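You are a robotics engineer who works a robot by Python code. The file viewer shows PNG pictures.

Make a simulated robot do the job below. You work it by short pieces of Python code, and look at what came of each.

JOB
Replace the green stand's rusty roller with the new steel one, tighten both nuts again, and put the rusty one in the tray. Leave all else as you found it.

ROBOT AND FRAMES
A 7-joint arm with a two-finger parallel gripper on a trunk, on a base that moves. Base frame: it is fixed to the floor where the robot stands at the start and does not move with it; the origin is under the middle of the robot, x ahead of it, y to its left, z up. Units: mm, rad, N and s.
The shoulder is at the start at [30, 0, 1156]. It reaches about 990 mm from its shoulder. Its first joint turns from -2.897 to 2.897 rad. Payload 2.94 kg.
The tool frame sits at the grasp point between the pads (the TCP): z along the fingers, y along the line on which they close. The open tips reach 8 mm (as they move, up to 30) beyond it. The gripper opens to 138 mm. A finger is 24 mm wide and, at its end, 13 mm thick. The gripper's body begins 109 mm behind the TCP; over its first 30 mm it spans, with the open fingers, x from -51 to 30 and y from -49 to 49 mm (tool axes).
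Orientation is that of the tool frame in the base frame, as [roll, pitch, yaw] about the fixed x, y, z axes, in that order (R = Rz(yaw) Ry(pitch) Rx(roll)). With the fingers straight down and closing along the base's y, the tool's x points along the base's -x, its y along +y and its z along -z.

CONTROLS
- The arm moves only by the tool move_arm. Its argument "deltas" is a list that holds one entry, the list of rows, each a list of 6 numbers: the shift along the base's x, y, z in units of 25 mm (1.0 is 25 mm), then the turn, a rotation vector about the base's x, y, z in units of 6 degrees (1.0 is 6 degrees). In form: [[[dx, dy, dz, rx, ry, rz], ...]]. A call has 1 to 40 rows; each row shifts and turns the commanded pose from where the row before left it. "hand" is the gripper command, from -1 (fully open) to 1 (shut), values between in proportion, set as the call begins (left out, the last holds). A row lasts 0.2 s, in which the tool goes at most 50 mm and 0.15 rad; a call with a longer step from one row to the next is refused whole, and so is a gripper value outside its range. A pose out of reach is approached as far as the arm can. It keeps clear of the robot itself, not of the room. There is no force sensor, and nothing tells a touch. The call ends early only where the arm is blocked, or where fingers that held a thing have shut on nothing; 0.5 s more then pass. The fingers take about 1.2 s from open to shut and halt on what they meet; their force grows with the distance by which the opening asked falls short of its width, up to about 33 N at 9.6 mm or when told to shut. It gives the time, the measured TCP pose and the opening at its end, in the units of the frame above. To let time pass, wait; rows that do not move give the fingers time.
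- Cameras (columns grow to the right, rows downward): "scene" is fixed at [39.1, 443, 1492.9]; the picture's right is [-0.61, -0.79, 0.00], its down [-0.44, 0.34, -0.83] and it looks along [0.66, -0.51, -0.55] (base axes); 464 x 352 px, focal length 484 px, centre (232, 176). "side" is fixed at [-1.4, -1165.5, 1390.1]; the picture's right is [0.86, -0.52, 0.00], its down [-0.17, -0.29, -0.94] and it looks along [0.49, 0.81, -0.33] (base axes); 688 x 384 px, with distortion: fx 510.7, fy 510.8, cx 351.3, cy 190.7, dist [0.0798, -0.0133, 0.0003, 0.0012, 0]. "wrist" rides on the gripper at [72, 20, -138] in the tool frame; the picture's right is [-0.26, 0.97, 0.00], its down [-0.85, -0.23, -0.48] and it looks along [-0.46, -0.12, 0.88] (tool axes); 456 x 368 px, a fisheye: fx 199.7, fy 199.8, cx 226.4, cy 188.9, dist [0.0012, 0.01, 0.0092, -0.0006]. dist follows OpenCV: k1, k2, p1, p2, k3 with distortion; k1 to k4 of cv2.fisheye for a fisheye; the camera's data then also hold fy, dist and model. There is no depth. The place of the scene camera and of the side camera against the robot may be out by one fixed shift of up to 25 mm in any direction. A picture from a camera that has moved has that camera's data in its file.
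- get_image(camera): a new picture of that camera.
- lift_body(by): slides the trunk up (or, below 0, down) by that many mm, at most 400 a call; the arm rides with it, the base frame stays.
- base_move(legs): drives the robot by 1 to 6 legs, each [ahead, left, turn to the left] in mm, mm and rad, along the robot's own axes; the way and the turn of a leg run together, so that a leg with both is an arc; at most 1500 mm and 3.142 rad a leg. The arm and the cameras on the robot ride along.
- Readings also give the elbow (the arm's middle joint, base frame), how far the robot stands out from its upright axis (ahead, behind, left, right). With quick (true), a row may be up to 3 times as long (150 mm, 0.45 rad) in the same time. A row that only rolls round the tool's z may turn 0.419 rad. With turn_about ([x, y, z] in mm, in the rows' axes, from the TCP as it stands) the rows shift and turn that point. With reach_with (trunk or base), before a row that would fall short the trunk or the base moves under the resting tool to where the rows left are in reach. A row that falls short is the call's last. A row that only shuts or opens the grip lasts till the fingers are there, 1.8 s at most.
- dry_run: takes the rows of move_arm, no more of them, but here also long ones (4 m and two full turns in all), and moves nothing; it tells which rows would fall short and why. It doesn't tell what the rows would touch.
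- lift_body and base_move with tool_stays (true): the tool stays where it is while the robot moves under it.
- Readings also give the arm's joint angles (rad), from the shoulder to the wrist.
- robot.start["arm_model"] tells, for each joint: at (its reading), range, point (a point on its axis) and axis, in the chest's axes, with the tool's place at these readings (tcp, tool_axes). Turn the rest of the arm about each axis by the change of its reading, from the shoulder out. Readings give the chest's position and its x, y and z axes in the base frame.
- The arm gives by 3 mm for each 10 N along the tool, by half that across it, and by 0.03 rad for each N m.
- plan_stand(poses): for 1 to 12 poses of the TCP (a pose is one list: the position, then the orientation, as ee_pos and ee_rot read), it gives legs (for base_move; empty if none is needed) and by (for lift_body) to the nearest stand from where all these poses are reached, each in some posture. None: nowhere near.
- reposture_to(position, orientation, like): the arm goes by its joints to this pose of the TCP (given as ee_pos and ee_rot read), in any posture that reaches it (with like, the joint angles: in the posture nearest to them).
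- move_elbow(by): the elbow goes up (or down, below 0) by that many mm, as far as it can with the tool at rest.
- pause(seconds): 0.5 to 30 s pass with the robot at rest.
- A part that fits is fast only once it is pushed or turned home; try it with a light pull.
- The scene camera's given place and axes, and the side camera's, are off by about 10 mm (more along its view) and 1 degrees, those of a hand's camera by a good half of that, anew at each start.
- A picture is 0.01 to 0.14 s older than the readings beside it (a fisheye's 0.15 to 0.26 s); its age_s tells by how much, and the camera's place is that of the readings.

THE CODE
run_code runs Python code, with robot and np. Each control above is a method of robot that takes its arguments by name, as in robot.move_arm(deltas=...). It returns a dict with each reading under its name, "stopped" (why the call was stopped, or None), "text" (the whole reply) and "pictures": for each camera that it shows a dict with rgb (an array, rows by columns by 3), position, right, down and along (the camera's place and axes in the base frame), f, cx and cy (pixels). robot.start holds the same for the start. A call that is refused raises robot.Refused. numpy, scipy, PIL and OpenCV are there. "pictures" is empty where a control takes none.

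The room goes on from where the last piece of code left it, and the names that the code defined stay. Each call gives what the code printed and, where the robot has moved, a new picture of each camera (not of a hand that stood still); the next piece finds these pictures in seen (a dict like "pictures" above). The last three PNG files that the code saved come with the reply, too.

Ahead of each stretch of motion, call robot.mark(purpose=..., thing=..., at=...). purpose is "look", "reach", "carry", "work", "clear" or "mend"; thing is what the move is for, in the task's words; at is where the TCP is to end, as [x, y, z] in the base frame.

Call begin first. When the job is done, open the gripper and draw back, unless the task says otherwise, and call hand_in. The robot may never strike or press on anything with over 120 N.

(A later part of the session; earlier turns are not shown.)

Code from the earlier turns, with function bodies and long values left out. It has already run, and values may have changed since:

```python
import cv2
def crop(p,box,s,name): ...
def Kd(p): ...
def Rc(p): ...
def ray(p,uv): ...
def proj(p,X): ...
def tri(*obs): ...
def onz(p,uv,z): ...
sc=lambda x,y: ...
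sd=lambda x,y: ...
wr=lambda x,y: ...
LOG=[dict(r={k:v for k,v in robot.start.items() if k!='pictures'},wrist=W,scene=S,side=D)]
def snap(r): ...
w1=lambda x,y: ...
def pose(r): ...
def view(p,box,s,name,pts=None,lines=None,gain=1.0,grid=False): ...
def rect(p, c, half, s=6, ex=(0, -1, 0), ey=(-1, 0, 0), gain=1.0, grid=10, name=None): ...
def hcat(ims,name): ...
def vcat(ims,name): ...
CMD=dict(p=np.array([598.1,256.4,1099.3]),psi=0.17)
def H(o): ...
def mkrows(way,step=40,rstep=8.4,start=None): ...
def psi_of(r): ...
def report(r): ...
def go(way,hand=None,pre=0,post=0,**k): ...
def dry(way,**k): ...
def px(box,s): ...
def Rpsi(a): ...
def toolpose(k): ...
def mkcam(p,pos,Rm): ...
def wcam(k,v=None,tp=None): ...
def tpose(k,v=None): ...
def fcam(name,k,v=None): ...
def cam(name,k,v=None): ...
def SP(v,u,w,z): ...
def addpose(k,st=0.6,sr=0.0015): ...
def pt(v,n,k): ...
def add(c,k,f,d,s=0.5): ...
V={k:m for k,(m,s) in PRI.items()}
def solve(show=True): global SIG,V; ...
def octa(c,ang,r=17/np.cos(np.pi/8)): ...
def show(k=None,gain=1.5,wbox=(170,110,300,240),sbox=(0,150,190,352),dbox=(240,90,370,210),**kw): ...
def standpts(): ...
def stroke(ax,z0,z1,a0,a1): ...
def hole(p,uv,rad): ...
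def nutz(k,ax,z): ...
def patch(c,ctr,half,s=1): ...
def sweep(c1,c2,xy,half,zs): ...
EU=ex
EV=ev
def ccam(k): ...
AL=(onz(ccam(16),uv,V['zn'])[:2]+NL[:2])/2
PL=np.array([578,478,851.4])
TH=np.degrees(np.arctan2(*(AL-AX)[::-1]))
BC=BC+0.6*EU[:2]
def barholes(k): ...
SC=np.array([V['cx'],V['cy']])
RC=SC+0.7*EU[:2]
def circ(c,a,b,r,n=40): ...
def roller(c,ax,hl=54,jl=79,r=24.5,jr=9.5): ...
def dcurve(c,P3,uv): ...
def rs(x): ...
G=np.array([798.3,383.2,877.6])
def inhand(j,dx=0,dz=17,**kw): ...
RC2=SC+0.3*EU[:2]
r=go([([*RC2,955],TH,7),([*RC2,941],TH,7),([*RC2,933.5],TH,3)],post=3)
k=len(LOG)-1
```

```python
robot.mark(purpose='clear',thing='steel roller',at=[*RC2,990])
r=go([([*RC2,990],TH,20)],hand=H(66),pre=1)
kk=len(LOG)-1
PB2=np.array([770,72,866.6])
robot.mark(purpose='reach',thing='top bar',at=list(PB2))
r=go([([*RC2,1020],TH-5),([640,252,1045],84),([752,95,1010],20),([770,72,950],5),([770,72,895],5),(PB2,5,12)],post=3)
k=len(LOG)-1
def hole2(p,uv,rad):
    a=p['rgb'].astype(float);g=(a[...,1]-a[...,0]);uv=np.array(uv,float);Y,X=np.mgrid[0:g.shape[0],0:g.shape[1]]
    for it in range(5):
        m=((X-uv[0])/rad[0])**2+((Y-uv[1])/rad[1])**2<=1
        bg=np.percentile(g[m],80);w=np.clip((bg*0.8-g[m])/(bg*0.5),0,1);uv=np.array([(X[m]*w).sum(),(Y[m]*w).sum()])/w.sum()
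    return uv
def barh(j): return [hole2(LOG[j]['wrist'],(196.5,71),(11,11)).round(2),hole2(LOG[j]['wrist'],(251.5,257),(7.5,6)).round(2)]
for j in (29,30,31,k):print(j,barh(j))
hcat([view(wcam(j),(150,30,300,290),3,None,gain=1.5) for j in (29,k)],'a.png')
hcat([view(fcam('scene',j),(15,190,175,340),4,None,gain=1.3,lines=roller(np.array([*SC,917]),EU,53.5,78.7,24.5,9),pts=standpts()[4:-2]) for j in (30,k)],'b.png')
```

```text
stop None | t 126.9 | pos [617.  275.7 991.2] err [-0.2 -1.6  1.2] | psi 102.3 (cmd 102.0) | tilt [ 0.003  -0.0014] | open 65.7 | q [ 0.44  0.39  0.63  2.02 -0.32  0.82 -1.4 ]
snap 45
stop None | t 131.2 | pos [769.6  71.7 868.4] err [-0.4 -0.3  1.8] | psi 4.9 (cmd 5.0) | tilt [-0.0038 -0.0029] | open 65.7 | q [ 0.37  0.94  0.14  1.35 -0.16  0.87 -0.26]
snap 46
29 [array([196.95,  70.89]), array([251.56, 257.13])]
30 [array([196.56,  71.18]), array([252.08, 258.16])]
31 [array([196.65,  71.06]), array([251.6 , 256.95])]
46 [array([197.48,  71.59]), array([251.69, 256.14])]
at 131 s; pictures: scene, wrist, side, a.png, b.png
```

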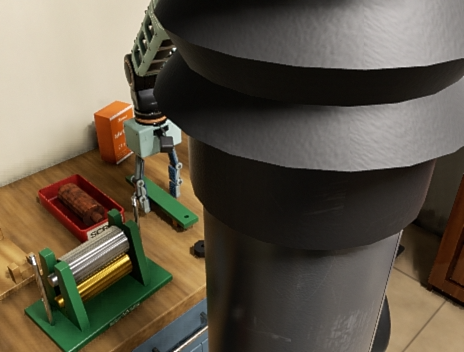

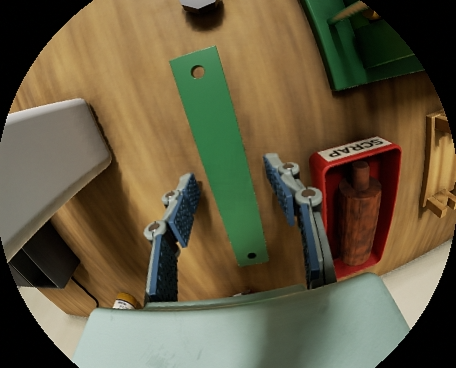

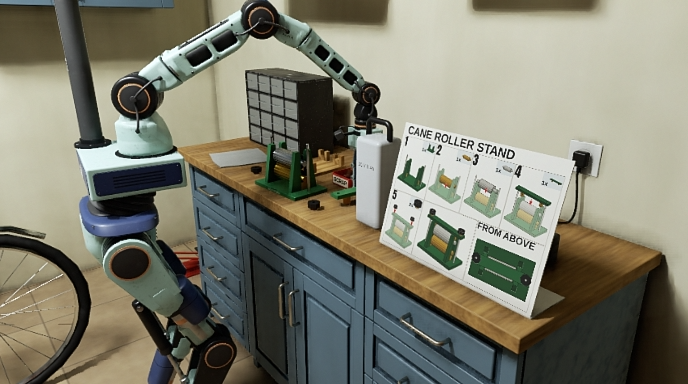

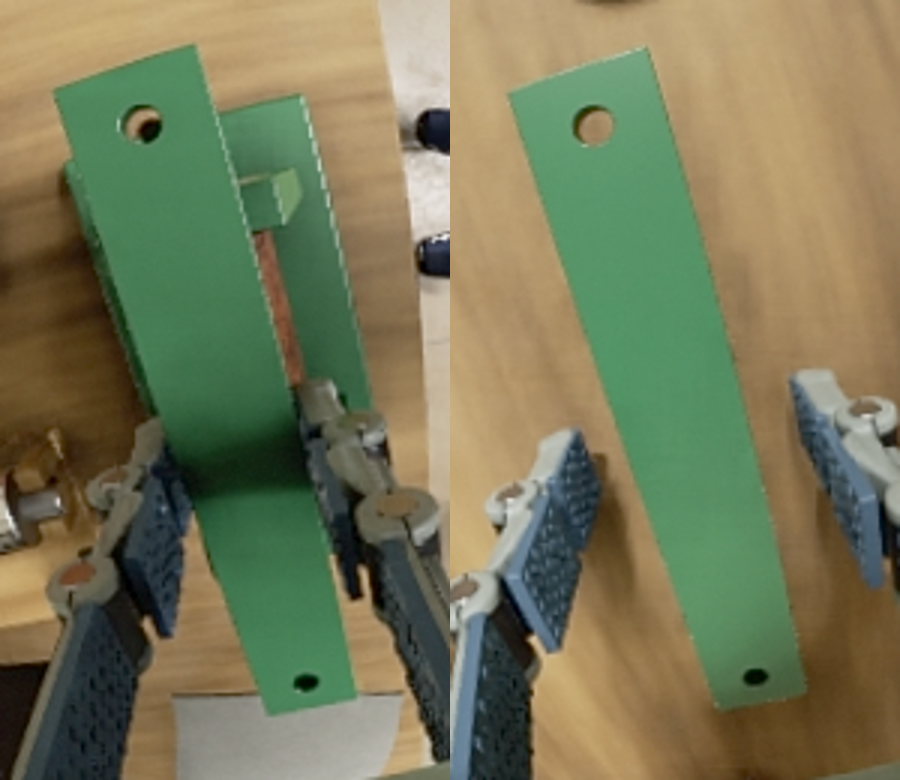

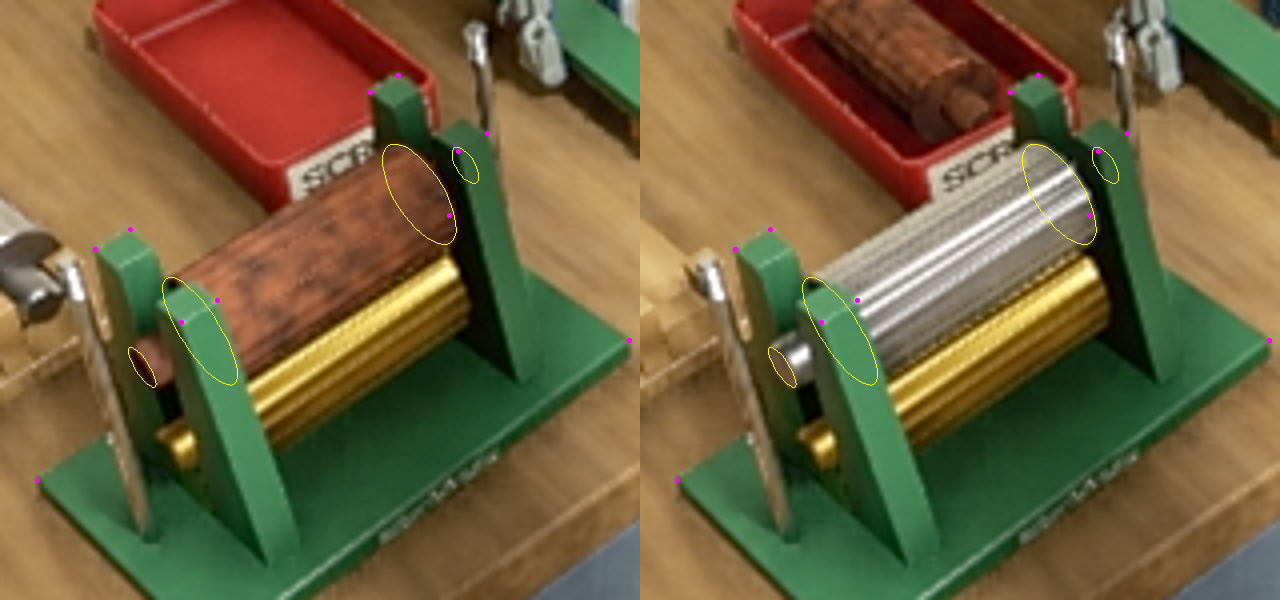

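```python
robot.mark(purpose='carry',thing='top bar',at=[*BC,977])
r=go([([770,72,880],5,7),([770,72,950],5),([760,85,1030],14),([742,110,1058],25),([640,250,1064],88),([*BC,1050],TH),([*BC,1011.3],TH,13)],hand=1,pre=1,post=3)
k=len(LOG)-1
for j in (29,k):print(j,barh(j))
hcat([view(wcam(j),(160,35,270,135),5,None,gain=1.5) for j in (29,k)],'a.png')
vcat([view(fcam('scene',j),(5,170,165,280),6,None,gain=1.3) for j in (29,k)],'b.png')
hcat([view(fcam('side',j),(255,115,325,175),9,None,gain=1.3) for j in (29,k)],'c.png')
def shift(pa,pb,box):
    f=lambda p:cv2.GaussianBlur(p['rgb'].astype(np.float32).mean(2),(0,0),0.8)
    A,B=f(pa),f(pb);T=A[box[1]:box[3],box[0]:box[2]];M=np.array([[1,0,box[0]],[0,1,box[1]]],np.float32)
    cc,M=cv2.findTransformECC(T,B,M,cv2.MOTION_TRANSLATION,(3,100,1e-6),None,1);return (M[:,2]-box[:2]).round(2),round(cc,3)
for nm,c,b in [('w cheekR','wrist',(230,80,256,112)),('w baseFR','wrist',(235,55,262,78)),('w barR','wrist',(162,40,222,62)),('w holeR','wrist',(184,58,210,84)),('w holeL','wrist',(240,248,264,266)),('s holeL','scene',(20,238,38,252)),('s holeR','scene',(122,178,150,198))]:
    try:print(nm,shift(LOG[29][c],LOG[k][c],b))
    except Exception as ex:print(nm,'fail')
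```

```text
stop None | t 137.2 | pos [ 616.7  278.3 1014.7] err [-0.4  0.8  3.4] | psi 101.8 (cmd 102.0) | tilt [-0.0025 -0.0005] | open 35.8 | q [ 0.42  0.35  0.61  2.   -0.26  0.87 -1.45]
snap 47
29 [array([196.95,  70.89]), array([251.56, 257.13])]
47 [array([197.62,  71.6 ]), array([251.55, 255.38])]
w cheekR (array([-0.52, -0.45]), 0.954)
w baseFR (array([-0.39,  0.56]), 0.981)
w barR (array([0.34, 1.11]), 0.998)
w holeR (array([0.16, 0.93]), 0.938)
w holeL (array([-0.08, -1.73]), 0.996)
s holeL (array([-0.56, -0.45]), 0.983)
s holeR (array([0.33, 0.35]), 0.997)
at 137 s; pictures: scene, wrist, side, a.png, b.png, c.png
```

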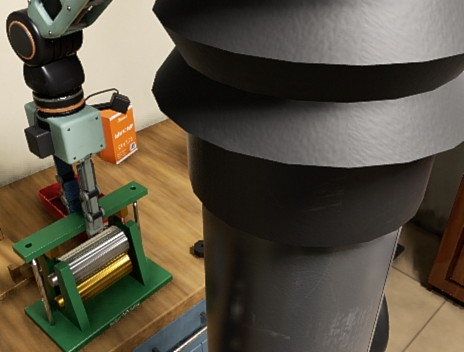

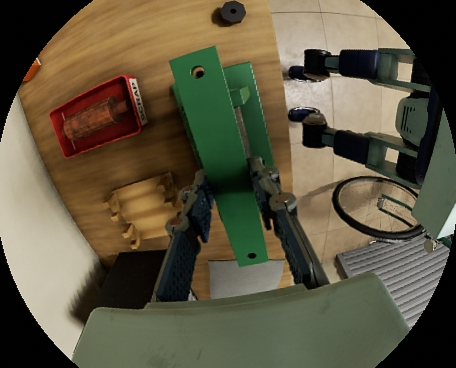

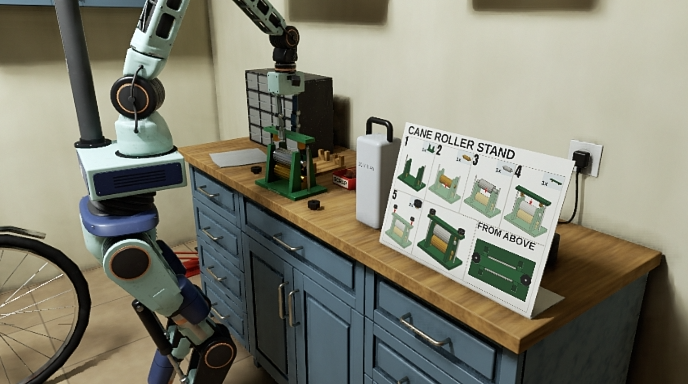

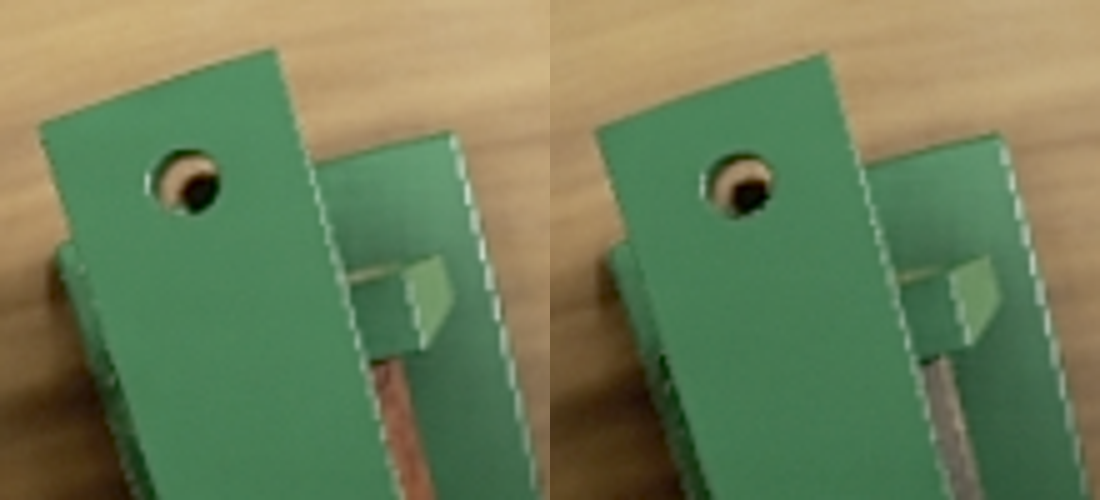

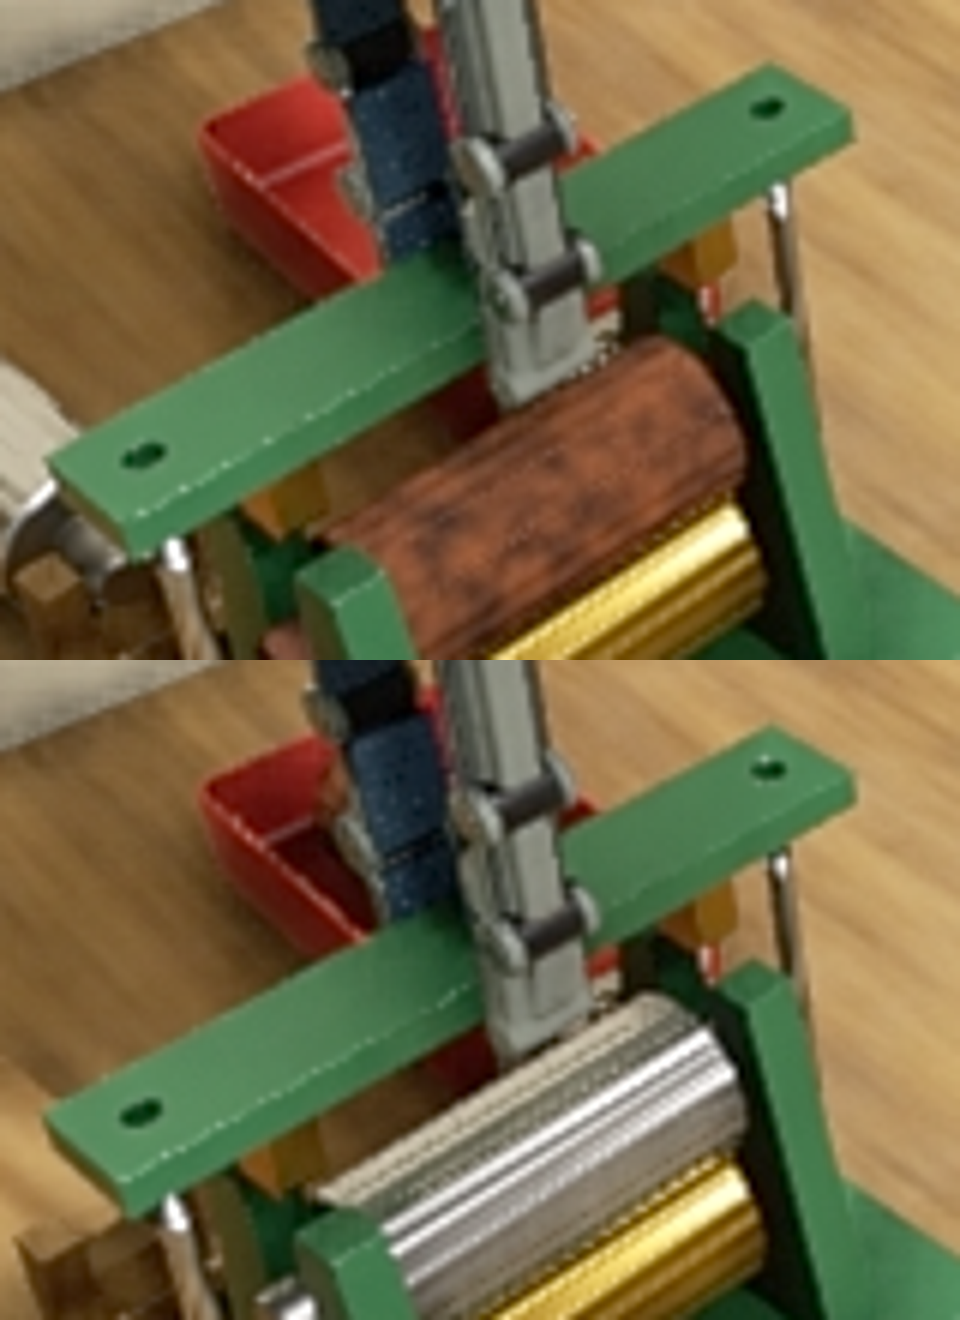

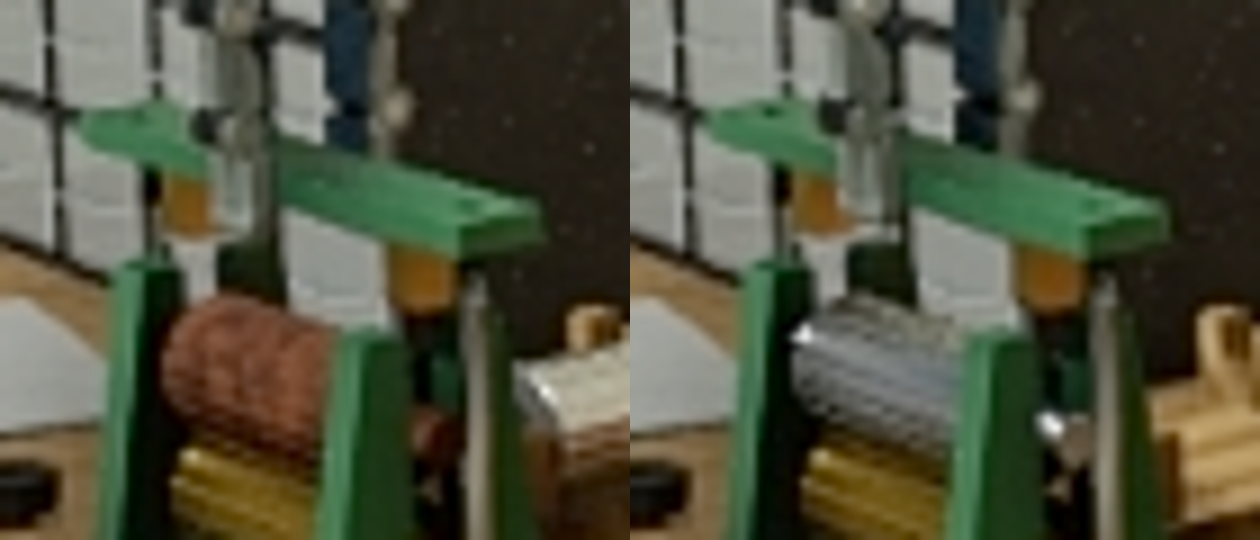

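```python
for j in (29,47):
    cs_=fcam('scene',j);cw=wcam(j);hw=barh(j)
    for i,n in enumerate(('R','L')):
        rod=pt(V,'rod '+n,0);nut=pt(V,'nut '+n,0)
        off=hole(fcam('scene',0),proj(cs_,nut)[0],(5,3.6))-proj(cs_,nut)[0]
        uv=hole(cs_,proj(cs_,[*rod[:2],1001.2])[0],(6,4.2))-off
        X,res=tri((cs_,uv),(cw,hw[i]));d=X-rod;d2=onz(cs_,uv,1001.2)-rod
        print(j,n,'tri u,v,z',round(d@EU,2),round(d@EV,2),X[2],res,'| scene only',round(d2@EU,2),round(d2@EV,2))
```

```text
29 R tri u,v,z -0.7 0.1 1000.8 [0.0, 0.0] | scene only -0.31 -0.32
29 L tri u,v,z -0.53 0.49 1000.6 [0.1, 0.1] | scene only -0.34 -0.39
47 R tri u,v,z 0.39 -1.2 1001.1 [0.6, 0.6] | scene only -0.13 -1.61
47 L tri u,v,z 0.03 -0.21 1002.0 [0.1, 0.1] | scene only -0.3 0.85
at 137 s; pictures: none, as the robot has not moved
```

```python
BC2=BC+0.45*EV[:2];TH2=TH+0.35
r=go([([*BC2,1009],TH2,3),([*BC2,1001],TH2,2)],post=3)
k=len(LOG)-1
for j in (47,k):print(j,barh(j))
hcat([view(wcam(k),(160,35,240,115),7,None,gain=1.5),view(wcam(k),(215,210,295,290),7,None,gain=1.5)],'a.png')
view(fcam('scene',k),(5,170,165,290),7,'b.png',gain=1.3)
view(fcam('side',k),(255,115,325,175),12,'c.png',gain=1.3)
```

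```text
stop None | t 138.9 | pos [ 617.7  277.6 1003.8] err [ 0.2 -0.   2.8] | psi 102.3 (cmd 102.4) | tilt [-0.003   0.0014] | open 35.8 | q [ 0.42  0.37  0.61  2.   -0.27  0.85 -1.44]
snap 48
47 [array([197.62,  71.6 ]), array([251.55, 255.38])]
48 [array([197.59,  71.31]), array([251.43, 255.36])]
at 139 s; pictures: scene, wrist, side, a.png, b.png, c.png
```

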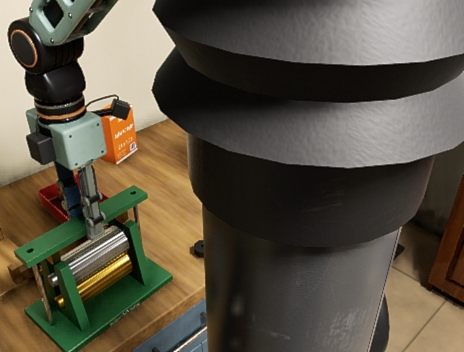

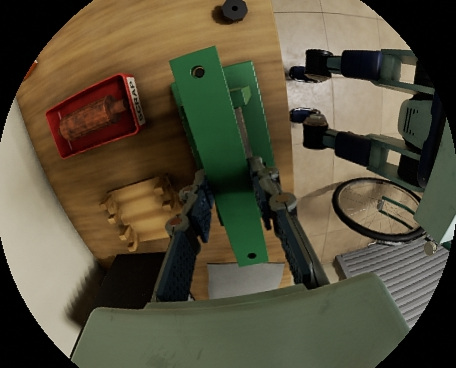

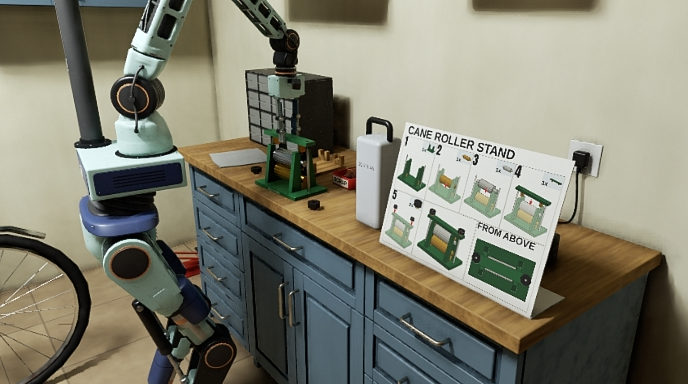

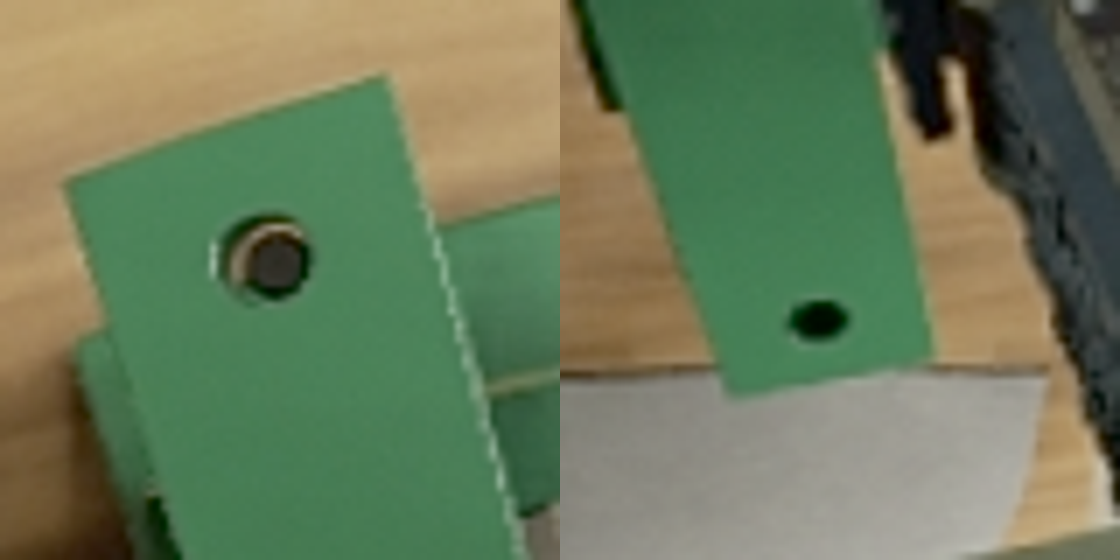

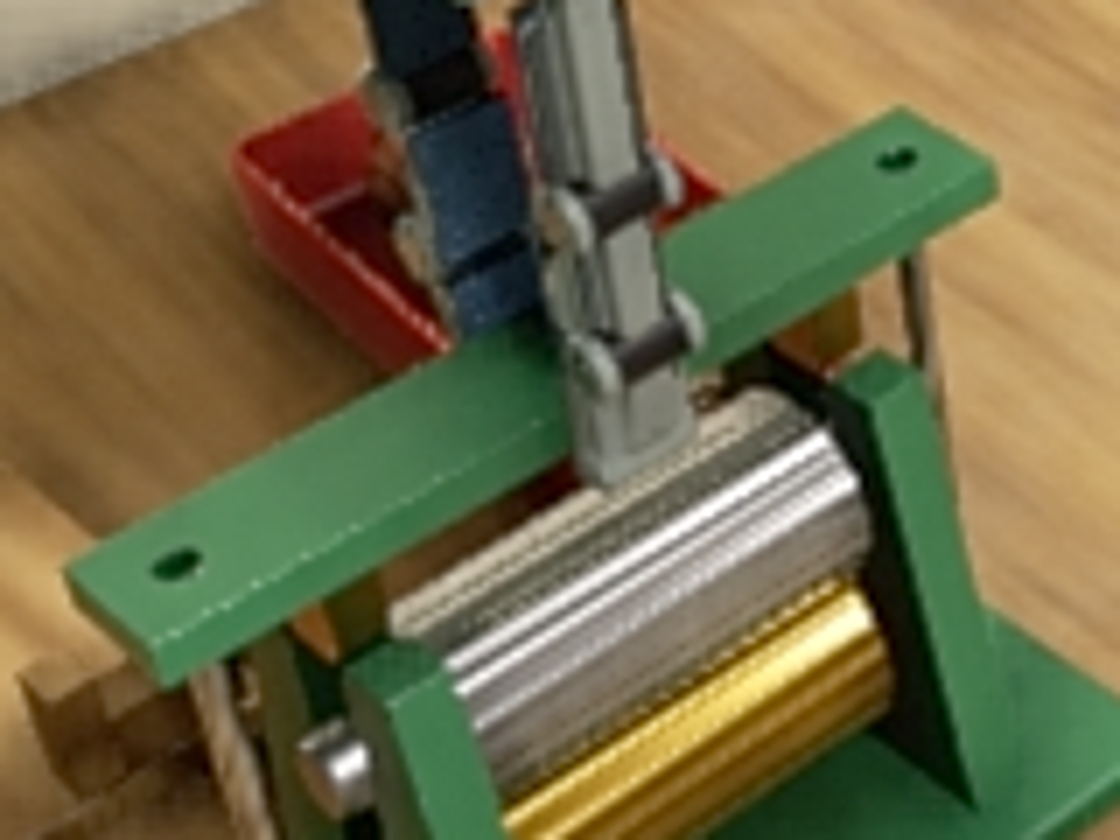

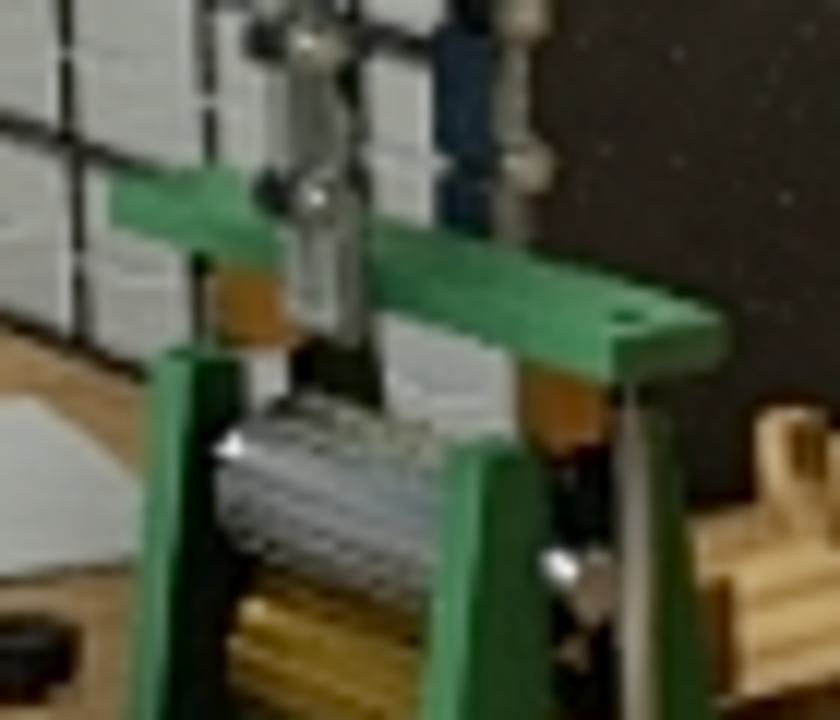

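```python
r=go([([*BC2,982],TH2,5),([*BC2,975.8],TH2,2.5)],post=3);LOG[-1]['contact']=True
k=len(LOG)-1
for nm,c,b in [('s barL','scene',(17,262,42,282)),('s barR','scene',(136,198,153,218)),('s base','scene',(150,265,178,290))]:
    print(nm,shift(LOG[28][c],LOG[k][c],b))
hcat([view(wcam(k),(160,35,240,115),7,None,gain=1.5),view(wcam(k),(215,210,295,290),7,None,gain=1.5)],'a.png')
view(fcam('scene',k),(5,170,180,340),6,'b.png',gain=1.3,pts=standpts()[:-2])
hcat([view(fcam('side',j),(255,125,325,195),9,None,gain=1.3) for j in (28,k)],'c.png')
```

```text
stop None | t 141.0 | pos [618.  278.8 979.9] err [0.5 1.2 4.1] | psi 102.4 (cmd 102.4) | tilt [-0.0027  0.0096] | open 35.8 | q [ 0.4   0.41  0.59  2.02 -0.3   0.79 -1.42]
snap 49
s barL (array([0.11, 0.16]), 0.966)
s barR (array([0.01, 0.04]), 1.0)
s base (array([-0.01,  0.01]), 1.0)
at 141 s; pictures: scene, wrist, side, a.png, b.png, c.png
```

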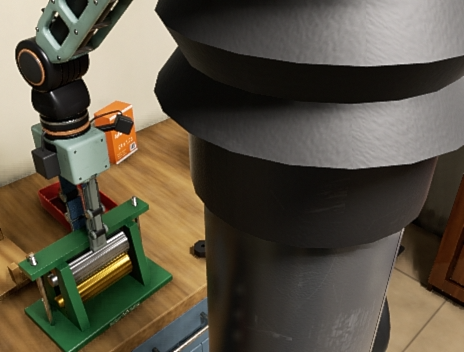

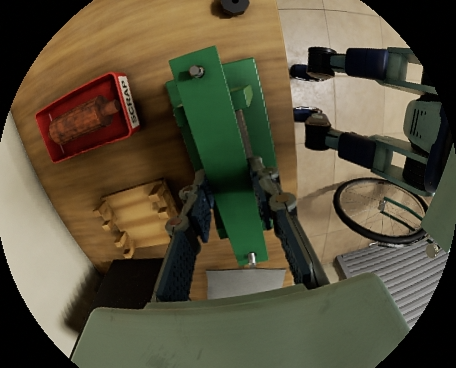

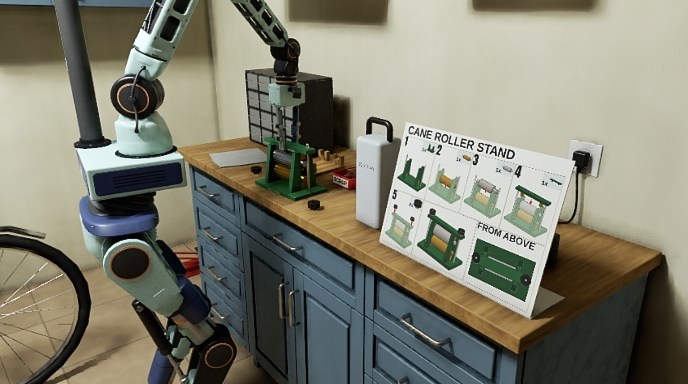

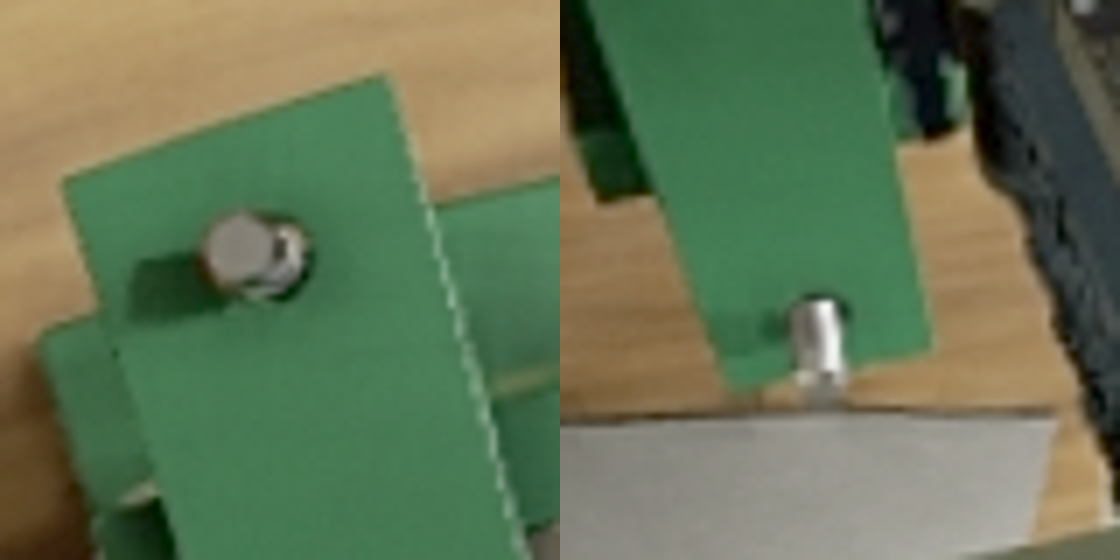

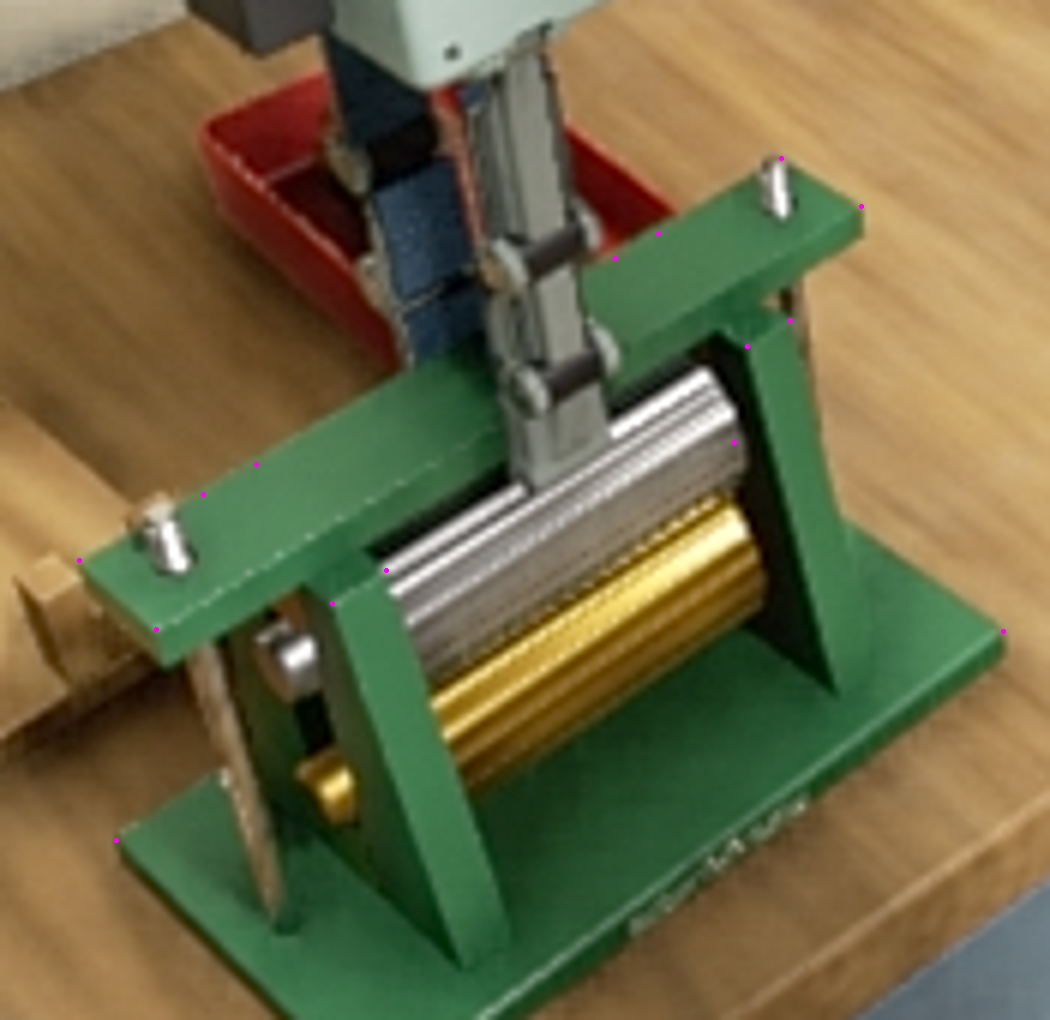

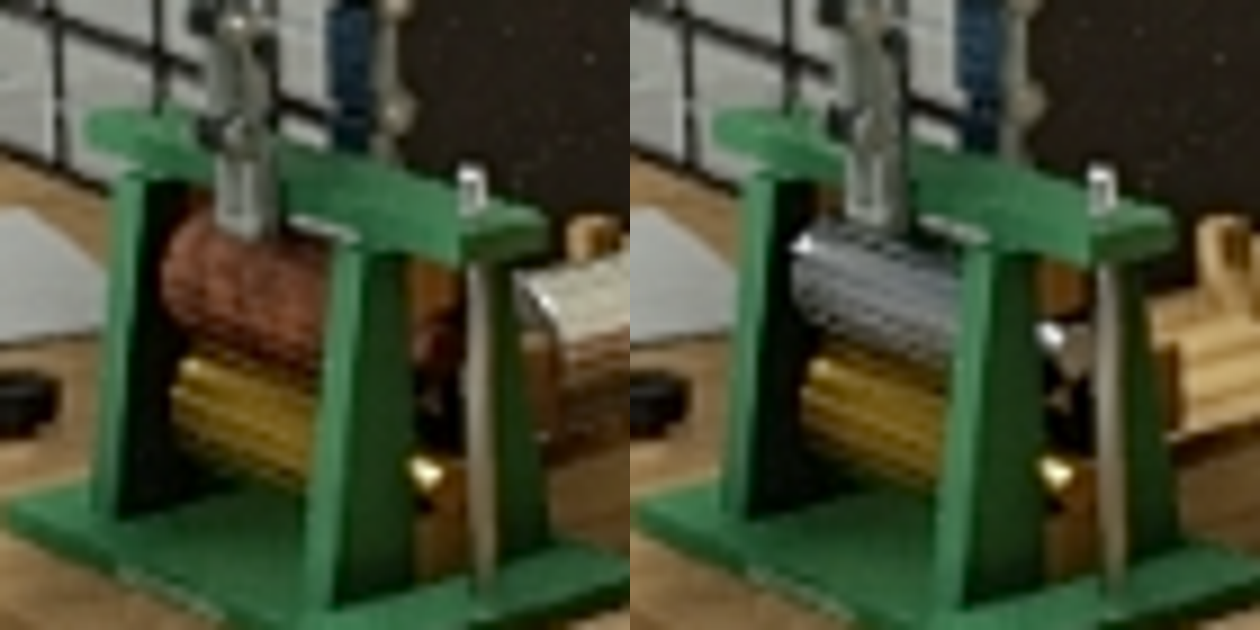

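```python
robot.mark(purpose='clear',thing='top bar',at=[*BC2,1010])
r=go([([*BC2,1010],TH2,18)],hand=H(54),pre=1)
robot.mark(purpose='reach',thing='left nut',at=list(PL))
r=go([([612,300,1042],112),([585,450,1042],155),([578,478,1000],172),([578,478,885],192),(PL,192,12)],post=3)
k=len(LOG)-1
nh=lambda j:hole(LOG[j]['wrist'],(230.5,183.5),(8,8)).round(2)
print([(j,nh(j)) for j in (22,23,24,25,k)])
hcat([view(wcam(j),(185,135,285,235),6,None,gain=1.5) for j in (25,k)],'a.png')
```

```text
stop None | t 142.7 | pos [ 617.5  277.1 1012.8] err [-0.  -0.5  2.8] | psi 102.3 (cmd 102.4) | tilt [-0.0009 -0.0033] | open 54.0 | q [ 0.42  0.35  0.61  2.   -0.26  0.87 -1.45]
snap 50
stop None | t 146.7 | pos [577.5 478.8 853.8] err [-0.5  0.8  2.4] | psi 192.1 (cmd 192.0) | tilt [-0.0036 -0.0024] | open 54.0 | q [-0.    0.83  0.71  1.96 -0.85  0.7  -2.1 ]
snap 51
[(22, array([230.48, 183.49])), (23, array([230.49, 183.54])), (24, array([230.39, 183.55])), (25, array([230.55, 183.57])), (51, array([229.74, 181.25]))]
at 147 s; pictures: scene, wrist, side, a.png
```

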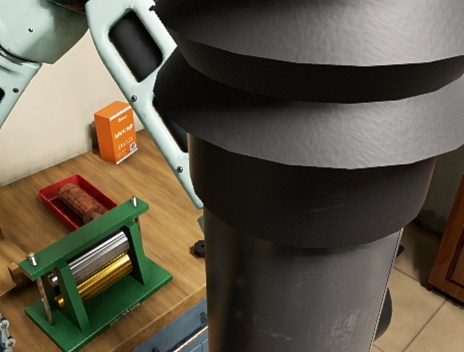

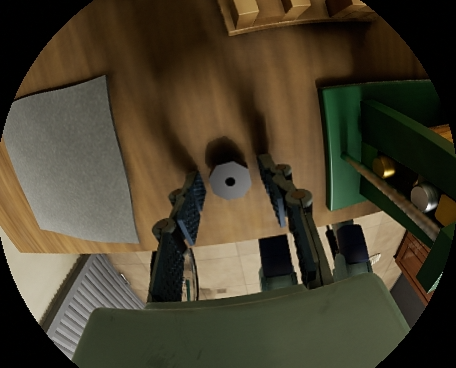

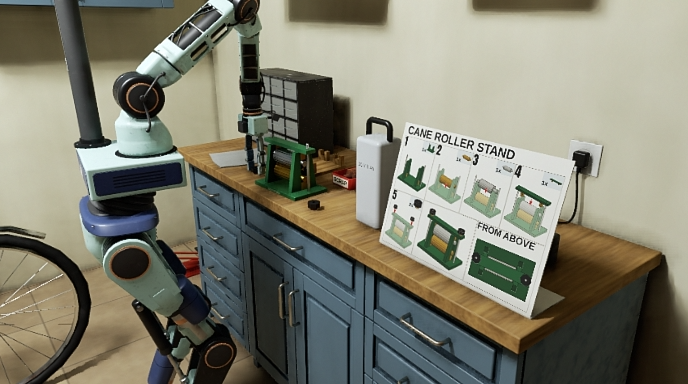

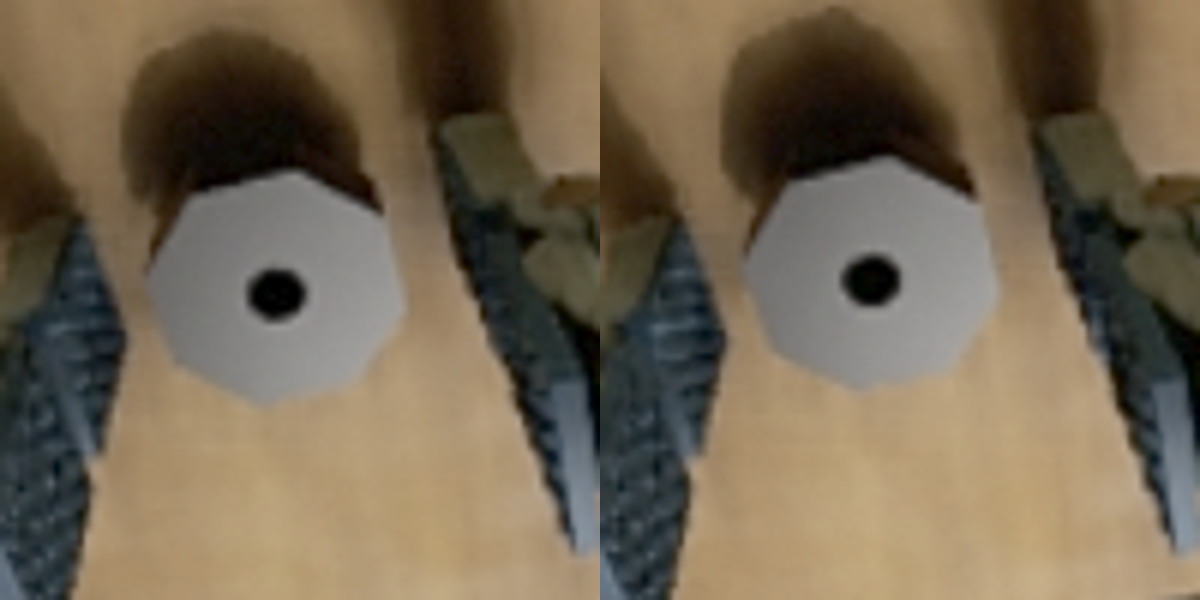

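```python
def tool_xy(uv,dz):
    c=wcam(1,tp=(np.zeros(3),np.eye(3)));o,d=ray(c,uv);return (o+d*(dz-o[2])/d[2])
print([ (j,tool_xy(nh(j),12).round(2)) for j in (6,8,10,12,18,20,22)])
ref=np.mean([tool_xy(nh(j),12) for j in (6,8,10,12,18,20,22)],0)
d=Rpsi(192)@(tool_xy(nh(51),14.5)-ref);print(ref,d)
CMD['p']=CMD['p']+[0,0,2.5]
G=CMD['p']+d
r=go([(G,192)])
robot.mark(purpose='carry',thing='left nut',at=[*AL,1005])
r=go([(G+[0,0,12],192,6),([579,476,1000],200),([583,450,1040],205),([596,378,1040],213),([*AL,1032],214,12),([*AL,1023],214,5)],hand=1,pre=1,post=3)
k=len(LOG)-1
print(nh(k),tool_xy(nh(k),12)-ref)
def nutoff(k,n,z):
    cs_=fcam('scene',k);nut=pt(V,'nut '+n,0)
    off=hole(fcam('scene',0),proj(cs_,nut)[0],(5,3.6))-proj(cs_,nut)[0]
    uv=hole(cs_,proj(cs_,[*nut[:2],z])[0],(5,3.6))-off
    o,dd=ray(cs_,uv);return (o+dd*(z-o[2])/dd[2]-nut)[:2].round(2)
print(nutoff(k,'L',1011),nutoff(23,'L',1028.3),tpose(k)[0])
view(wcam(k),(190,80,400,220),5,'a.png',gain=1.5,pts=standpts()[:-2]+[pt(V,'rod R',0)])
view(fcam('scene',k),(0,200,80,290),10,'b.png',gain=1.5,pts=[[*AL,1011],[*AL,983]])
view(fcam('side',k),(245,105,305,160),15,'c.png',gain=1.5,pts=[[*AL,1011],[*AL,983]])
```

```text
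[(6, array([-0.3 , -0.26, 12.  ])), (8, array([-0.52, -0.12, 12.  ])), (10, array([-0.65, -0.08, 12.  ])), (12, array([-0.5 , -0.12, 12.  ])), (18, array([-0.52, -0.02, 12.  ])), (20, array([-0.71, -0.09, 12.  ])), (22, array([-0.38, -0.05, 12.  ]))]
[-0.5132276 -0.1068895 12.       ] [ 1.04428691  0.5288726  -2.5       ]
stop None | t 147.3 | pos [578.9 478.1 851.4] err [-0.1 -0.4  0. ] | psi 192.1 (cmd 192.0) | tilt [-0.0046 -0.0026] | open 54.0 | q [-0.    0.83  0.71  1.95 -0.85  0.69 -2.1 ]
snap 52
stop None | t 151.4 | pos [ 598.1  369.4 1024.1] err [0.5 0.6 1.1] | psi 214.3 (cmd 214.0) | tilt [-0.002  -0.0006] | open 34.4 | q [ 0.63  0.58  1.22  1.99 -0.64  1.03 -2.85]
snap 53
[230.58 184.02] [-3.85702813e-01  1.14916614e-02 -3.55271368e-15]
[-1.19 -0.59] [-0.15  0.11] [ 597.77402799  368.83974783 1023.45695526]
at 151 s; pictures: scene, wrist, side, a.png, b.png, c.png
```

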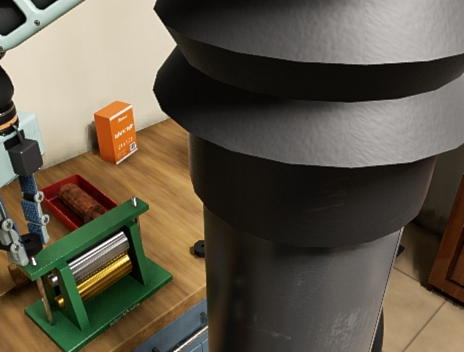

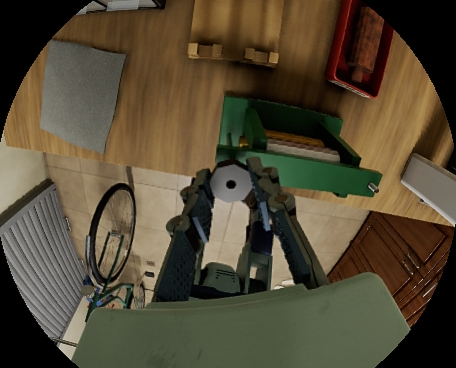

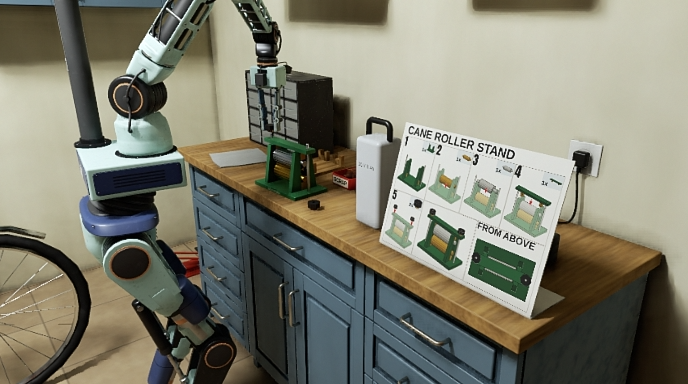

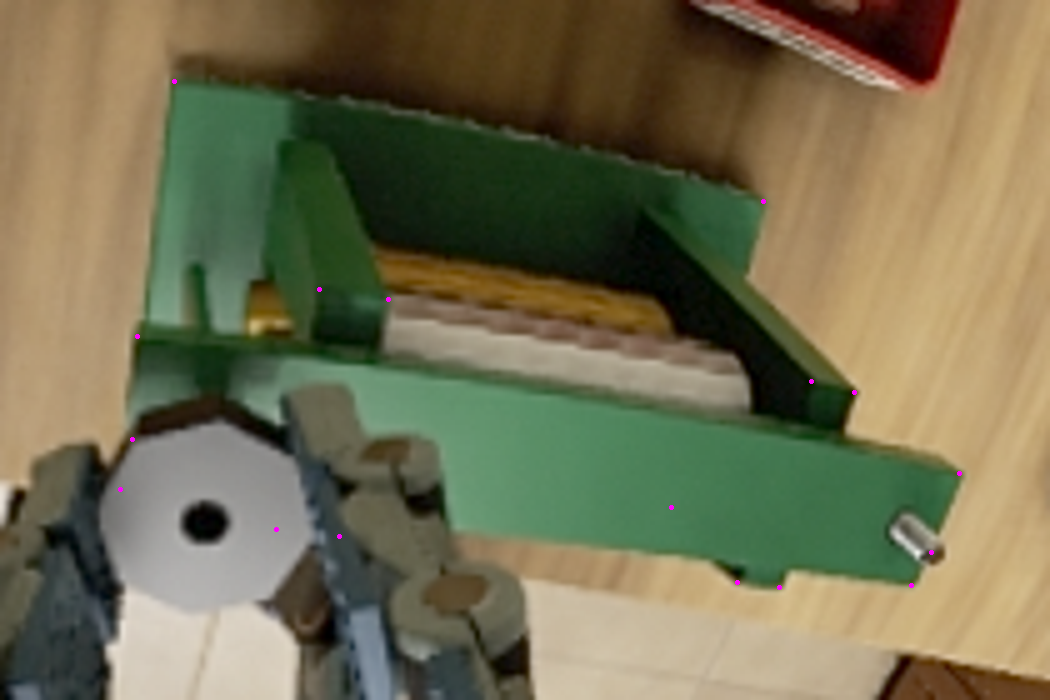

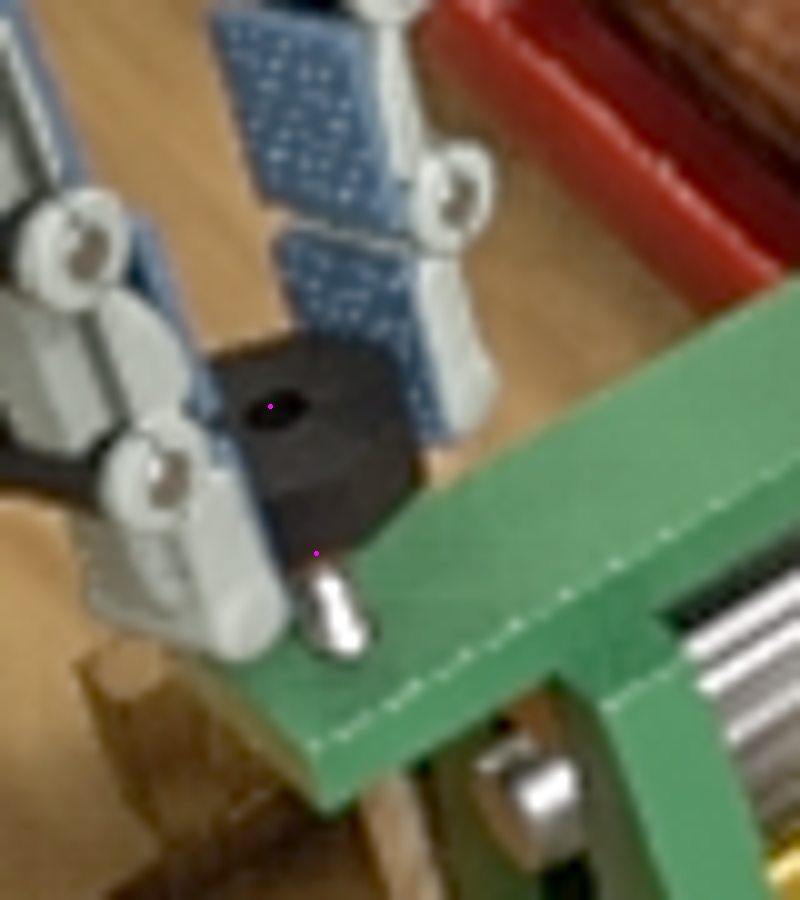

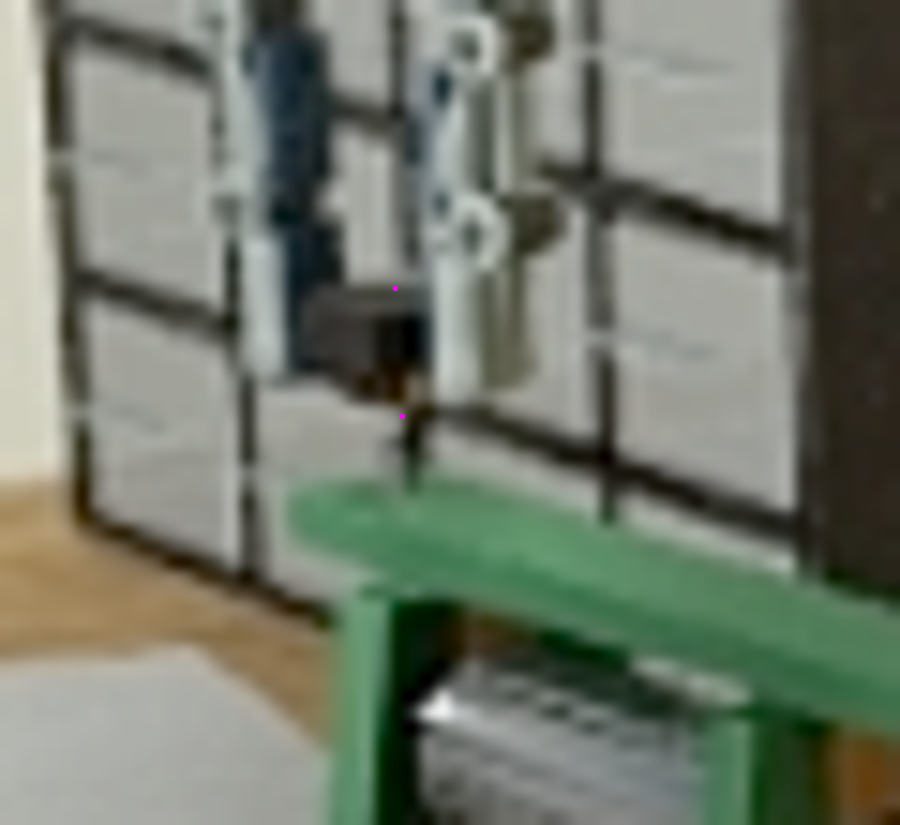

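```python
A2=AL+[0.7,0.4]
r=go([([*A2,1021],214,3),([*A2,1012],214,2)],post=3)
k=len(LOG)-1
print(nh(k),nutz(k,AL,1000),nutoff(k,'L',1000))
view(fcam('scene',k),(0,200,80,290),10,'b.png',gain=1.5,pts=[[*AL,1000]])
```

```text
stop None | t 153.3 | pos [ 596.8  368.8 1012.7] err [-1.5 -0.4  0.7] | psi 214.3 (cmd 214.0) | tilt [-0.002  -0.0006] | open 34.4 | q [ 0.61  0.6   1.19  2.   -0.66  1.01 -2.83]
snap 54
[230.59 184.01] 999.03 [-0.88  0.12]
at 153 s; pictures: scene, wrist, side, b.png
```

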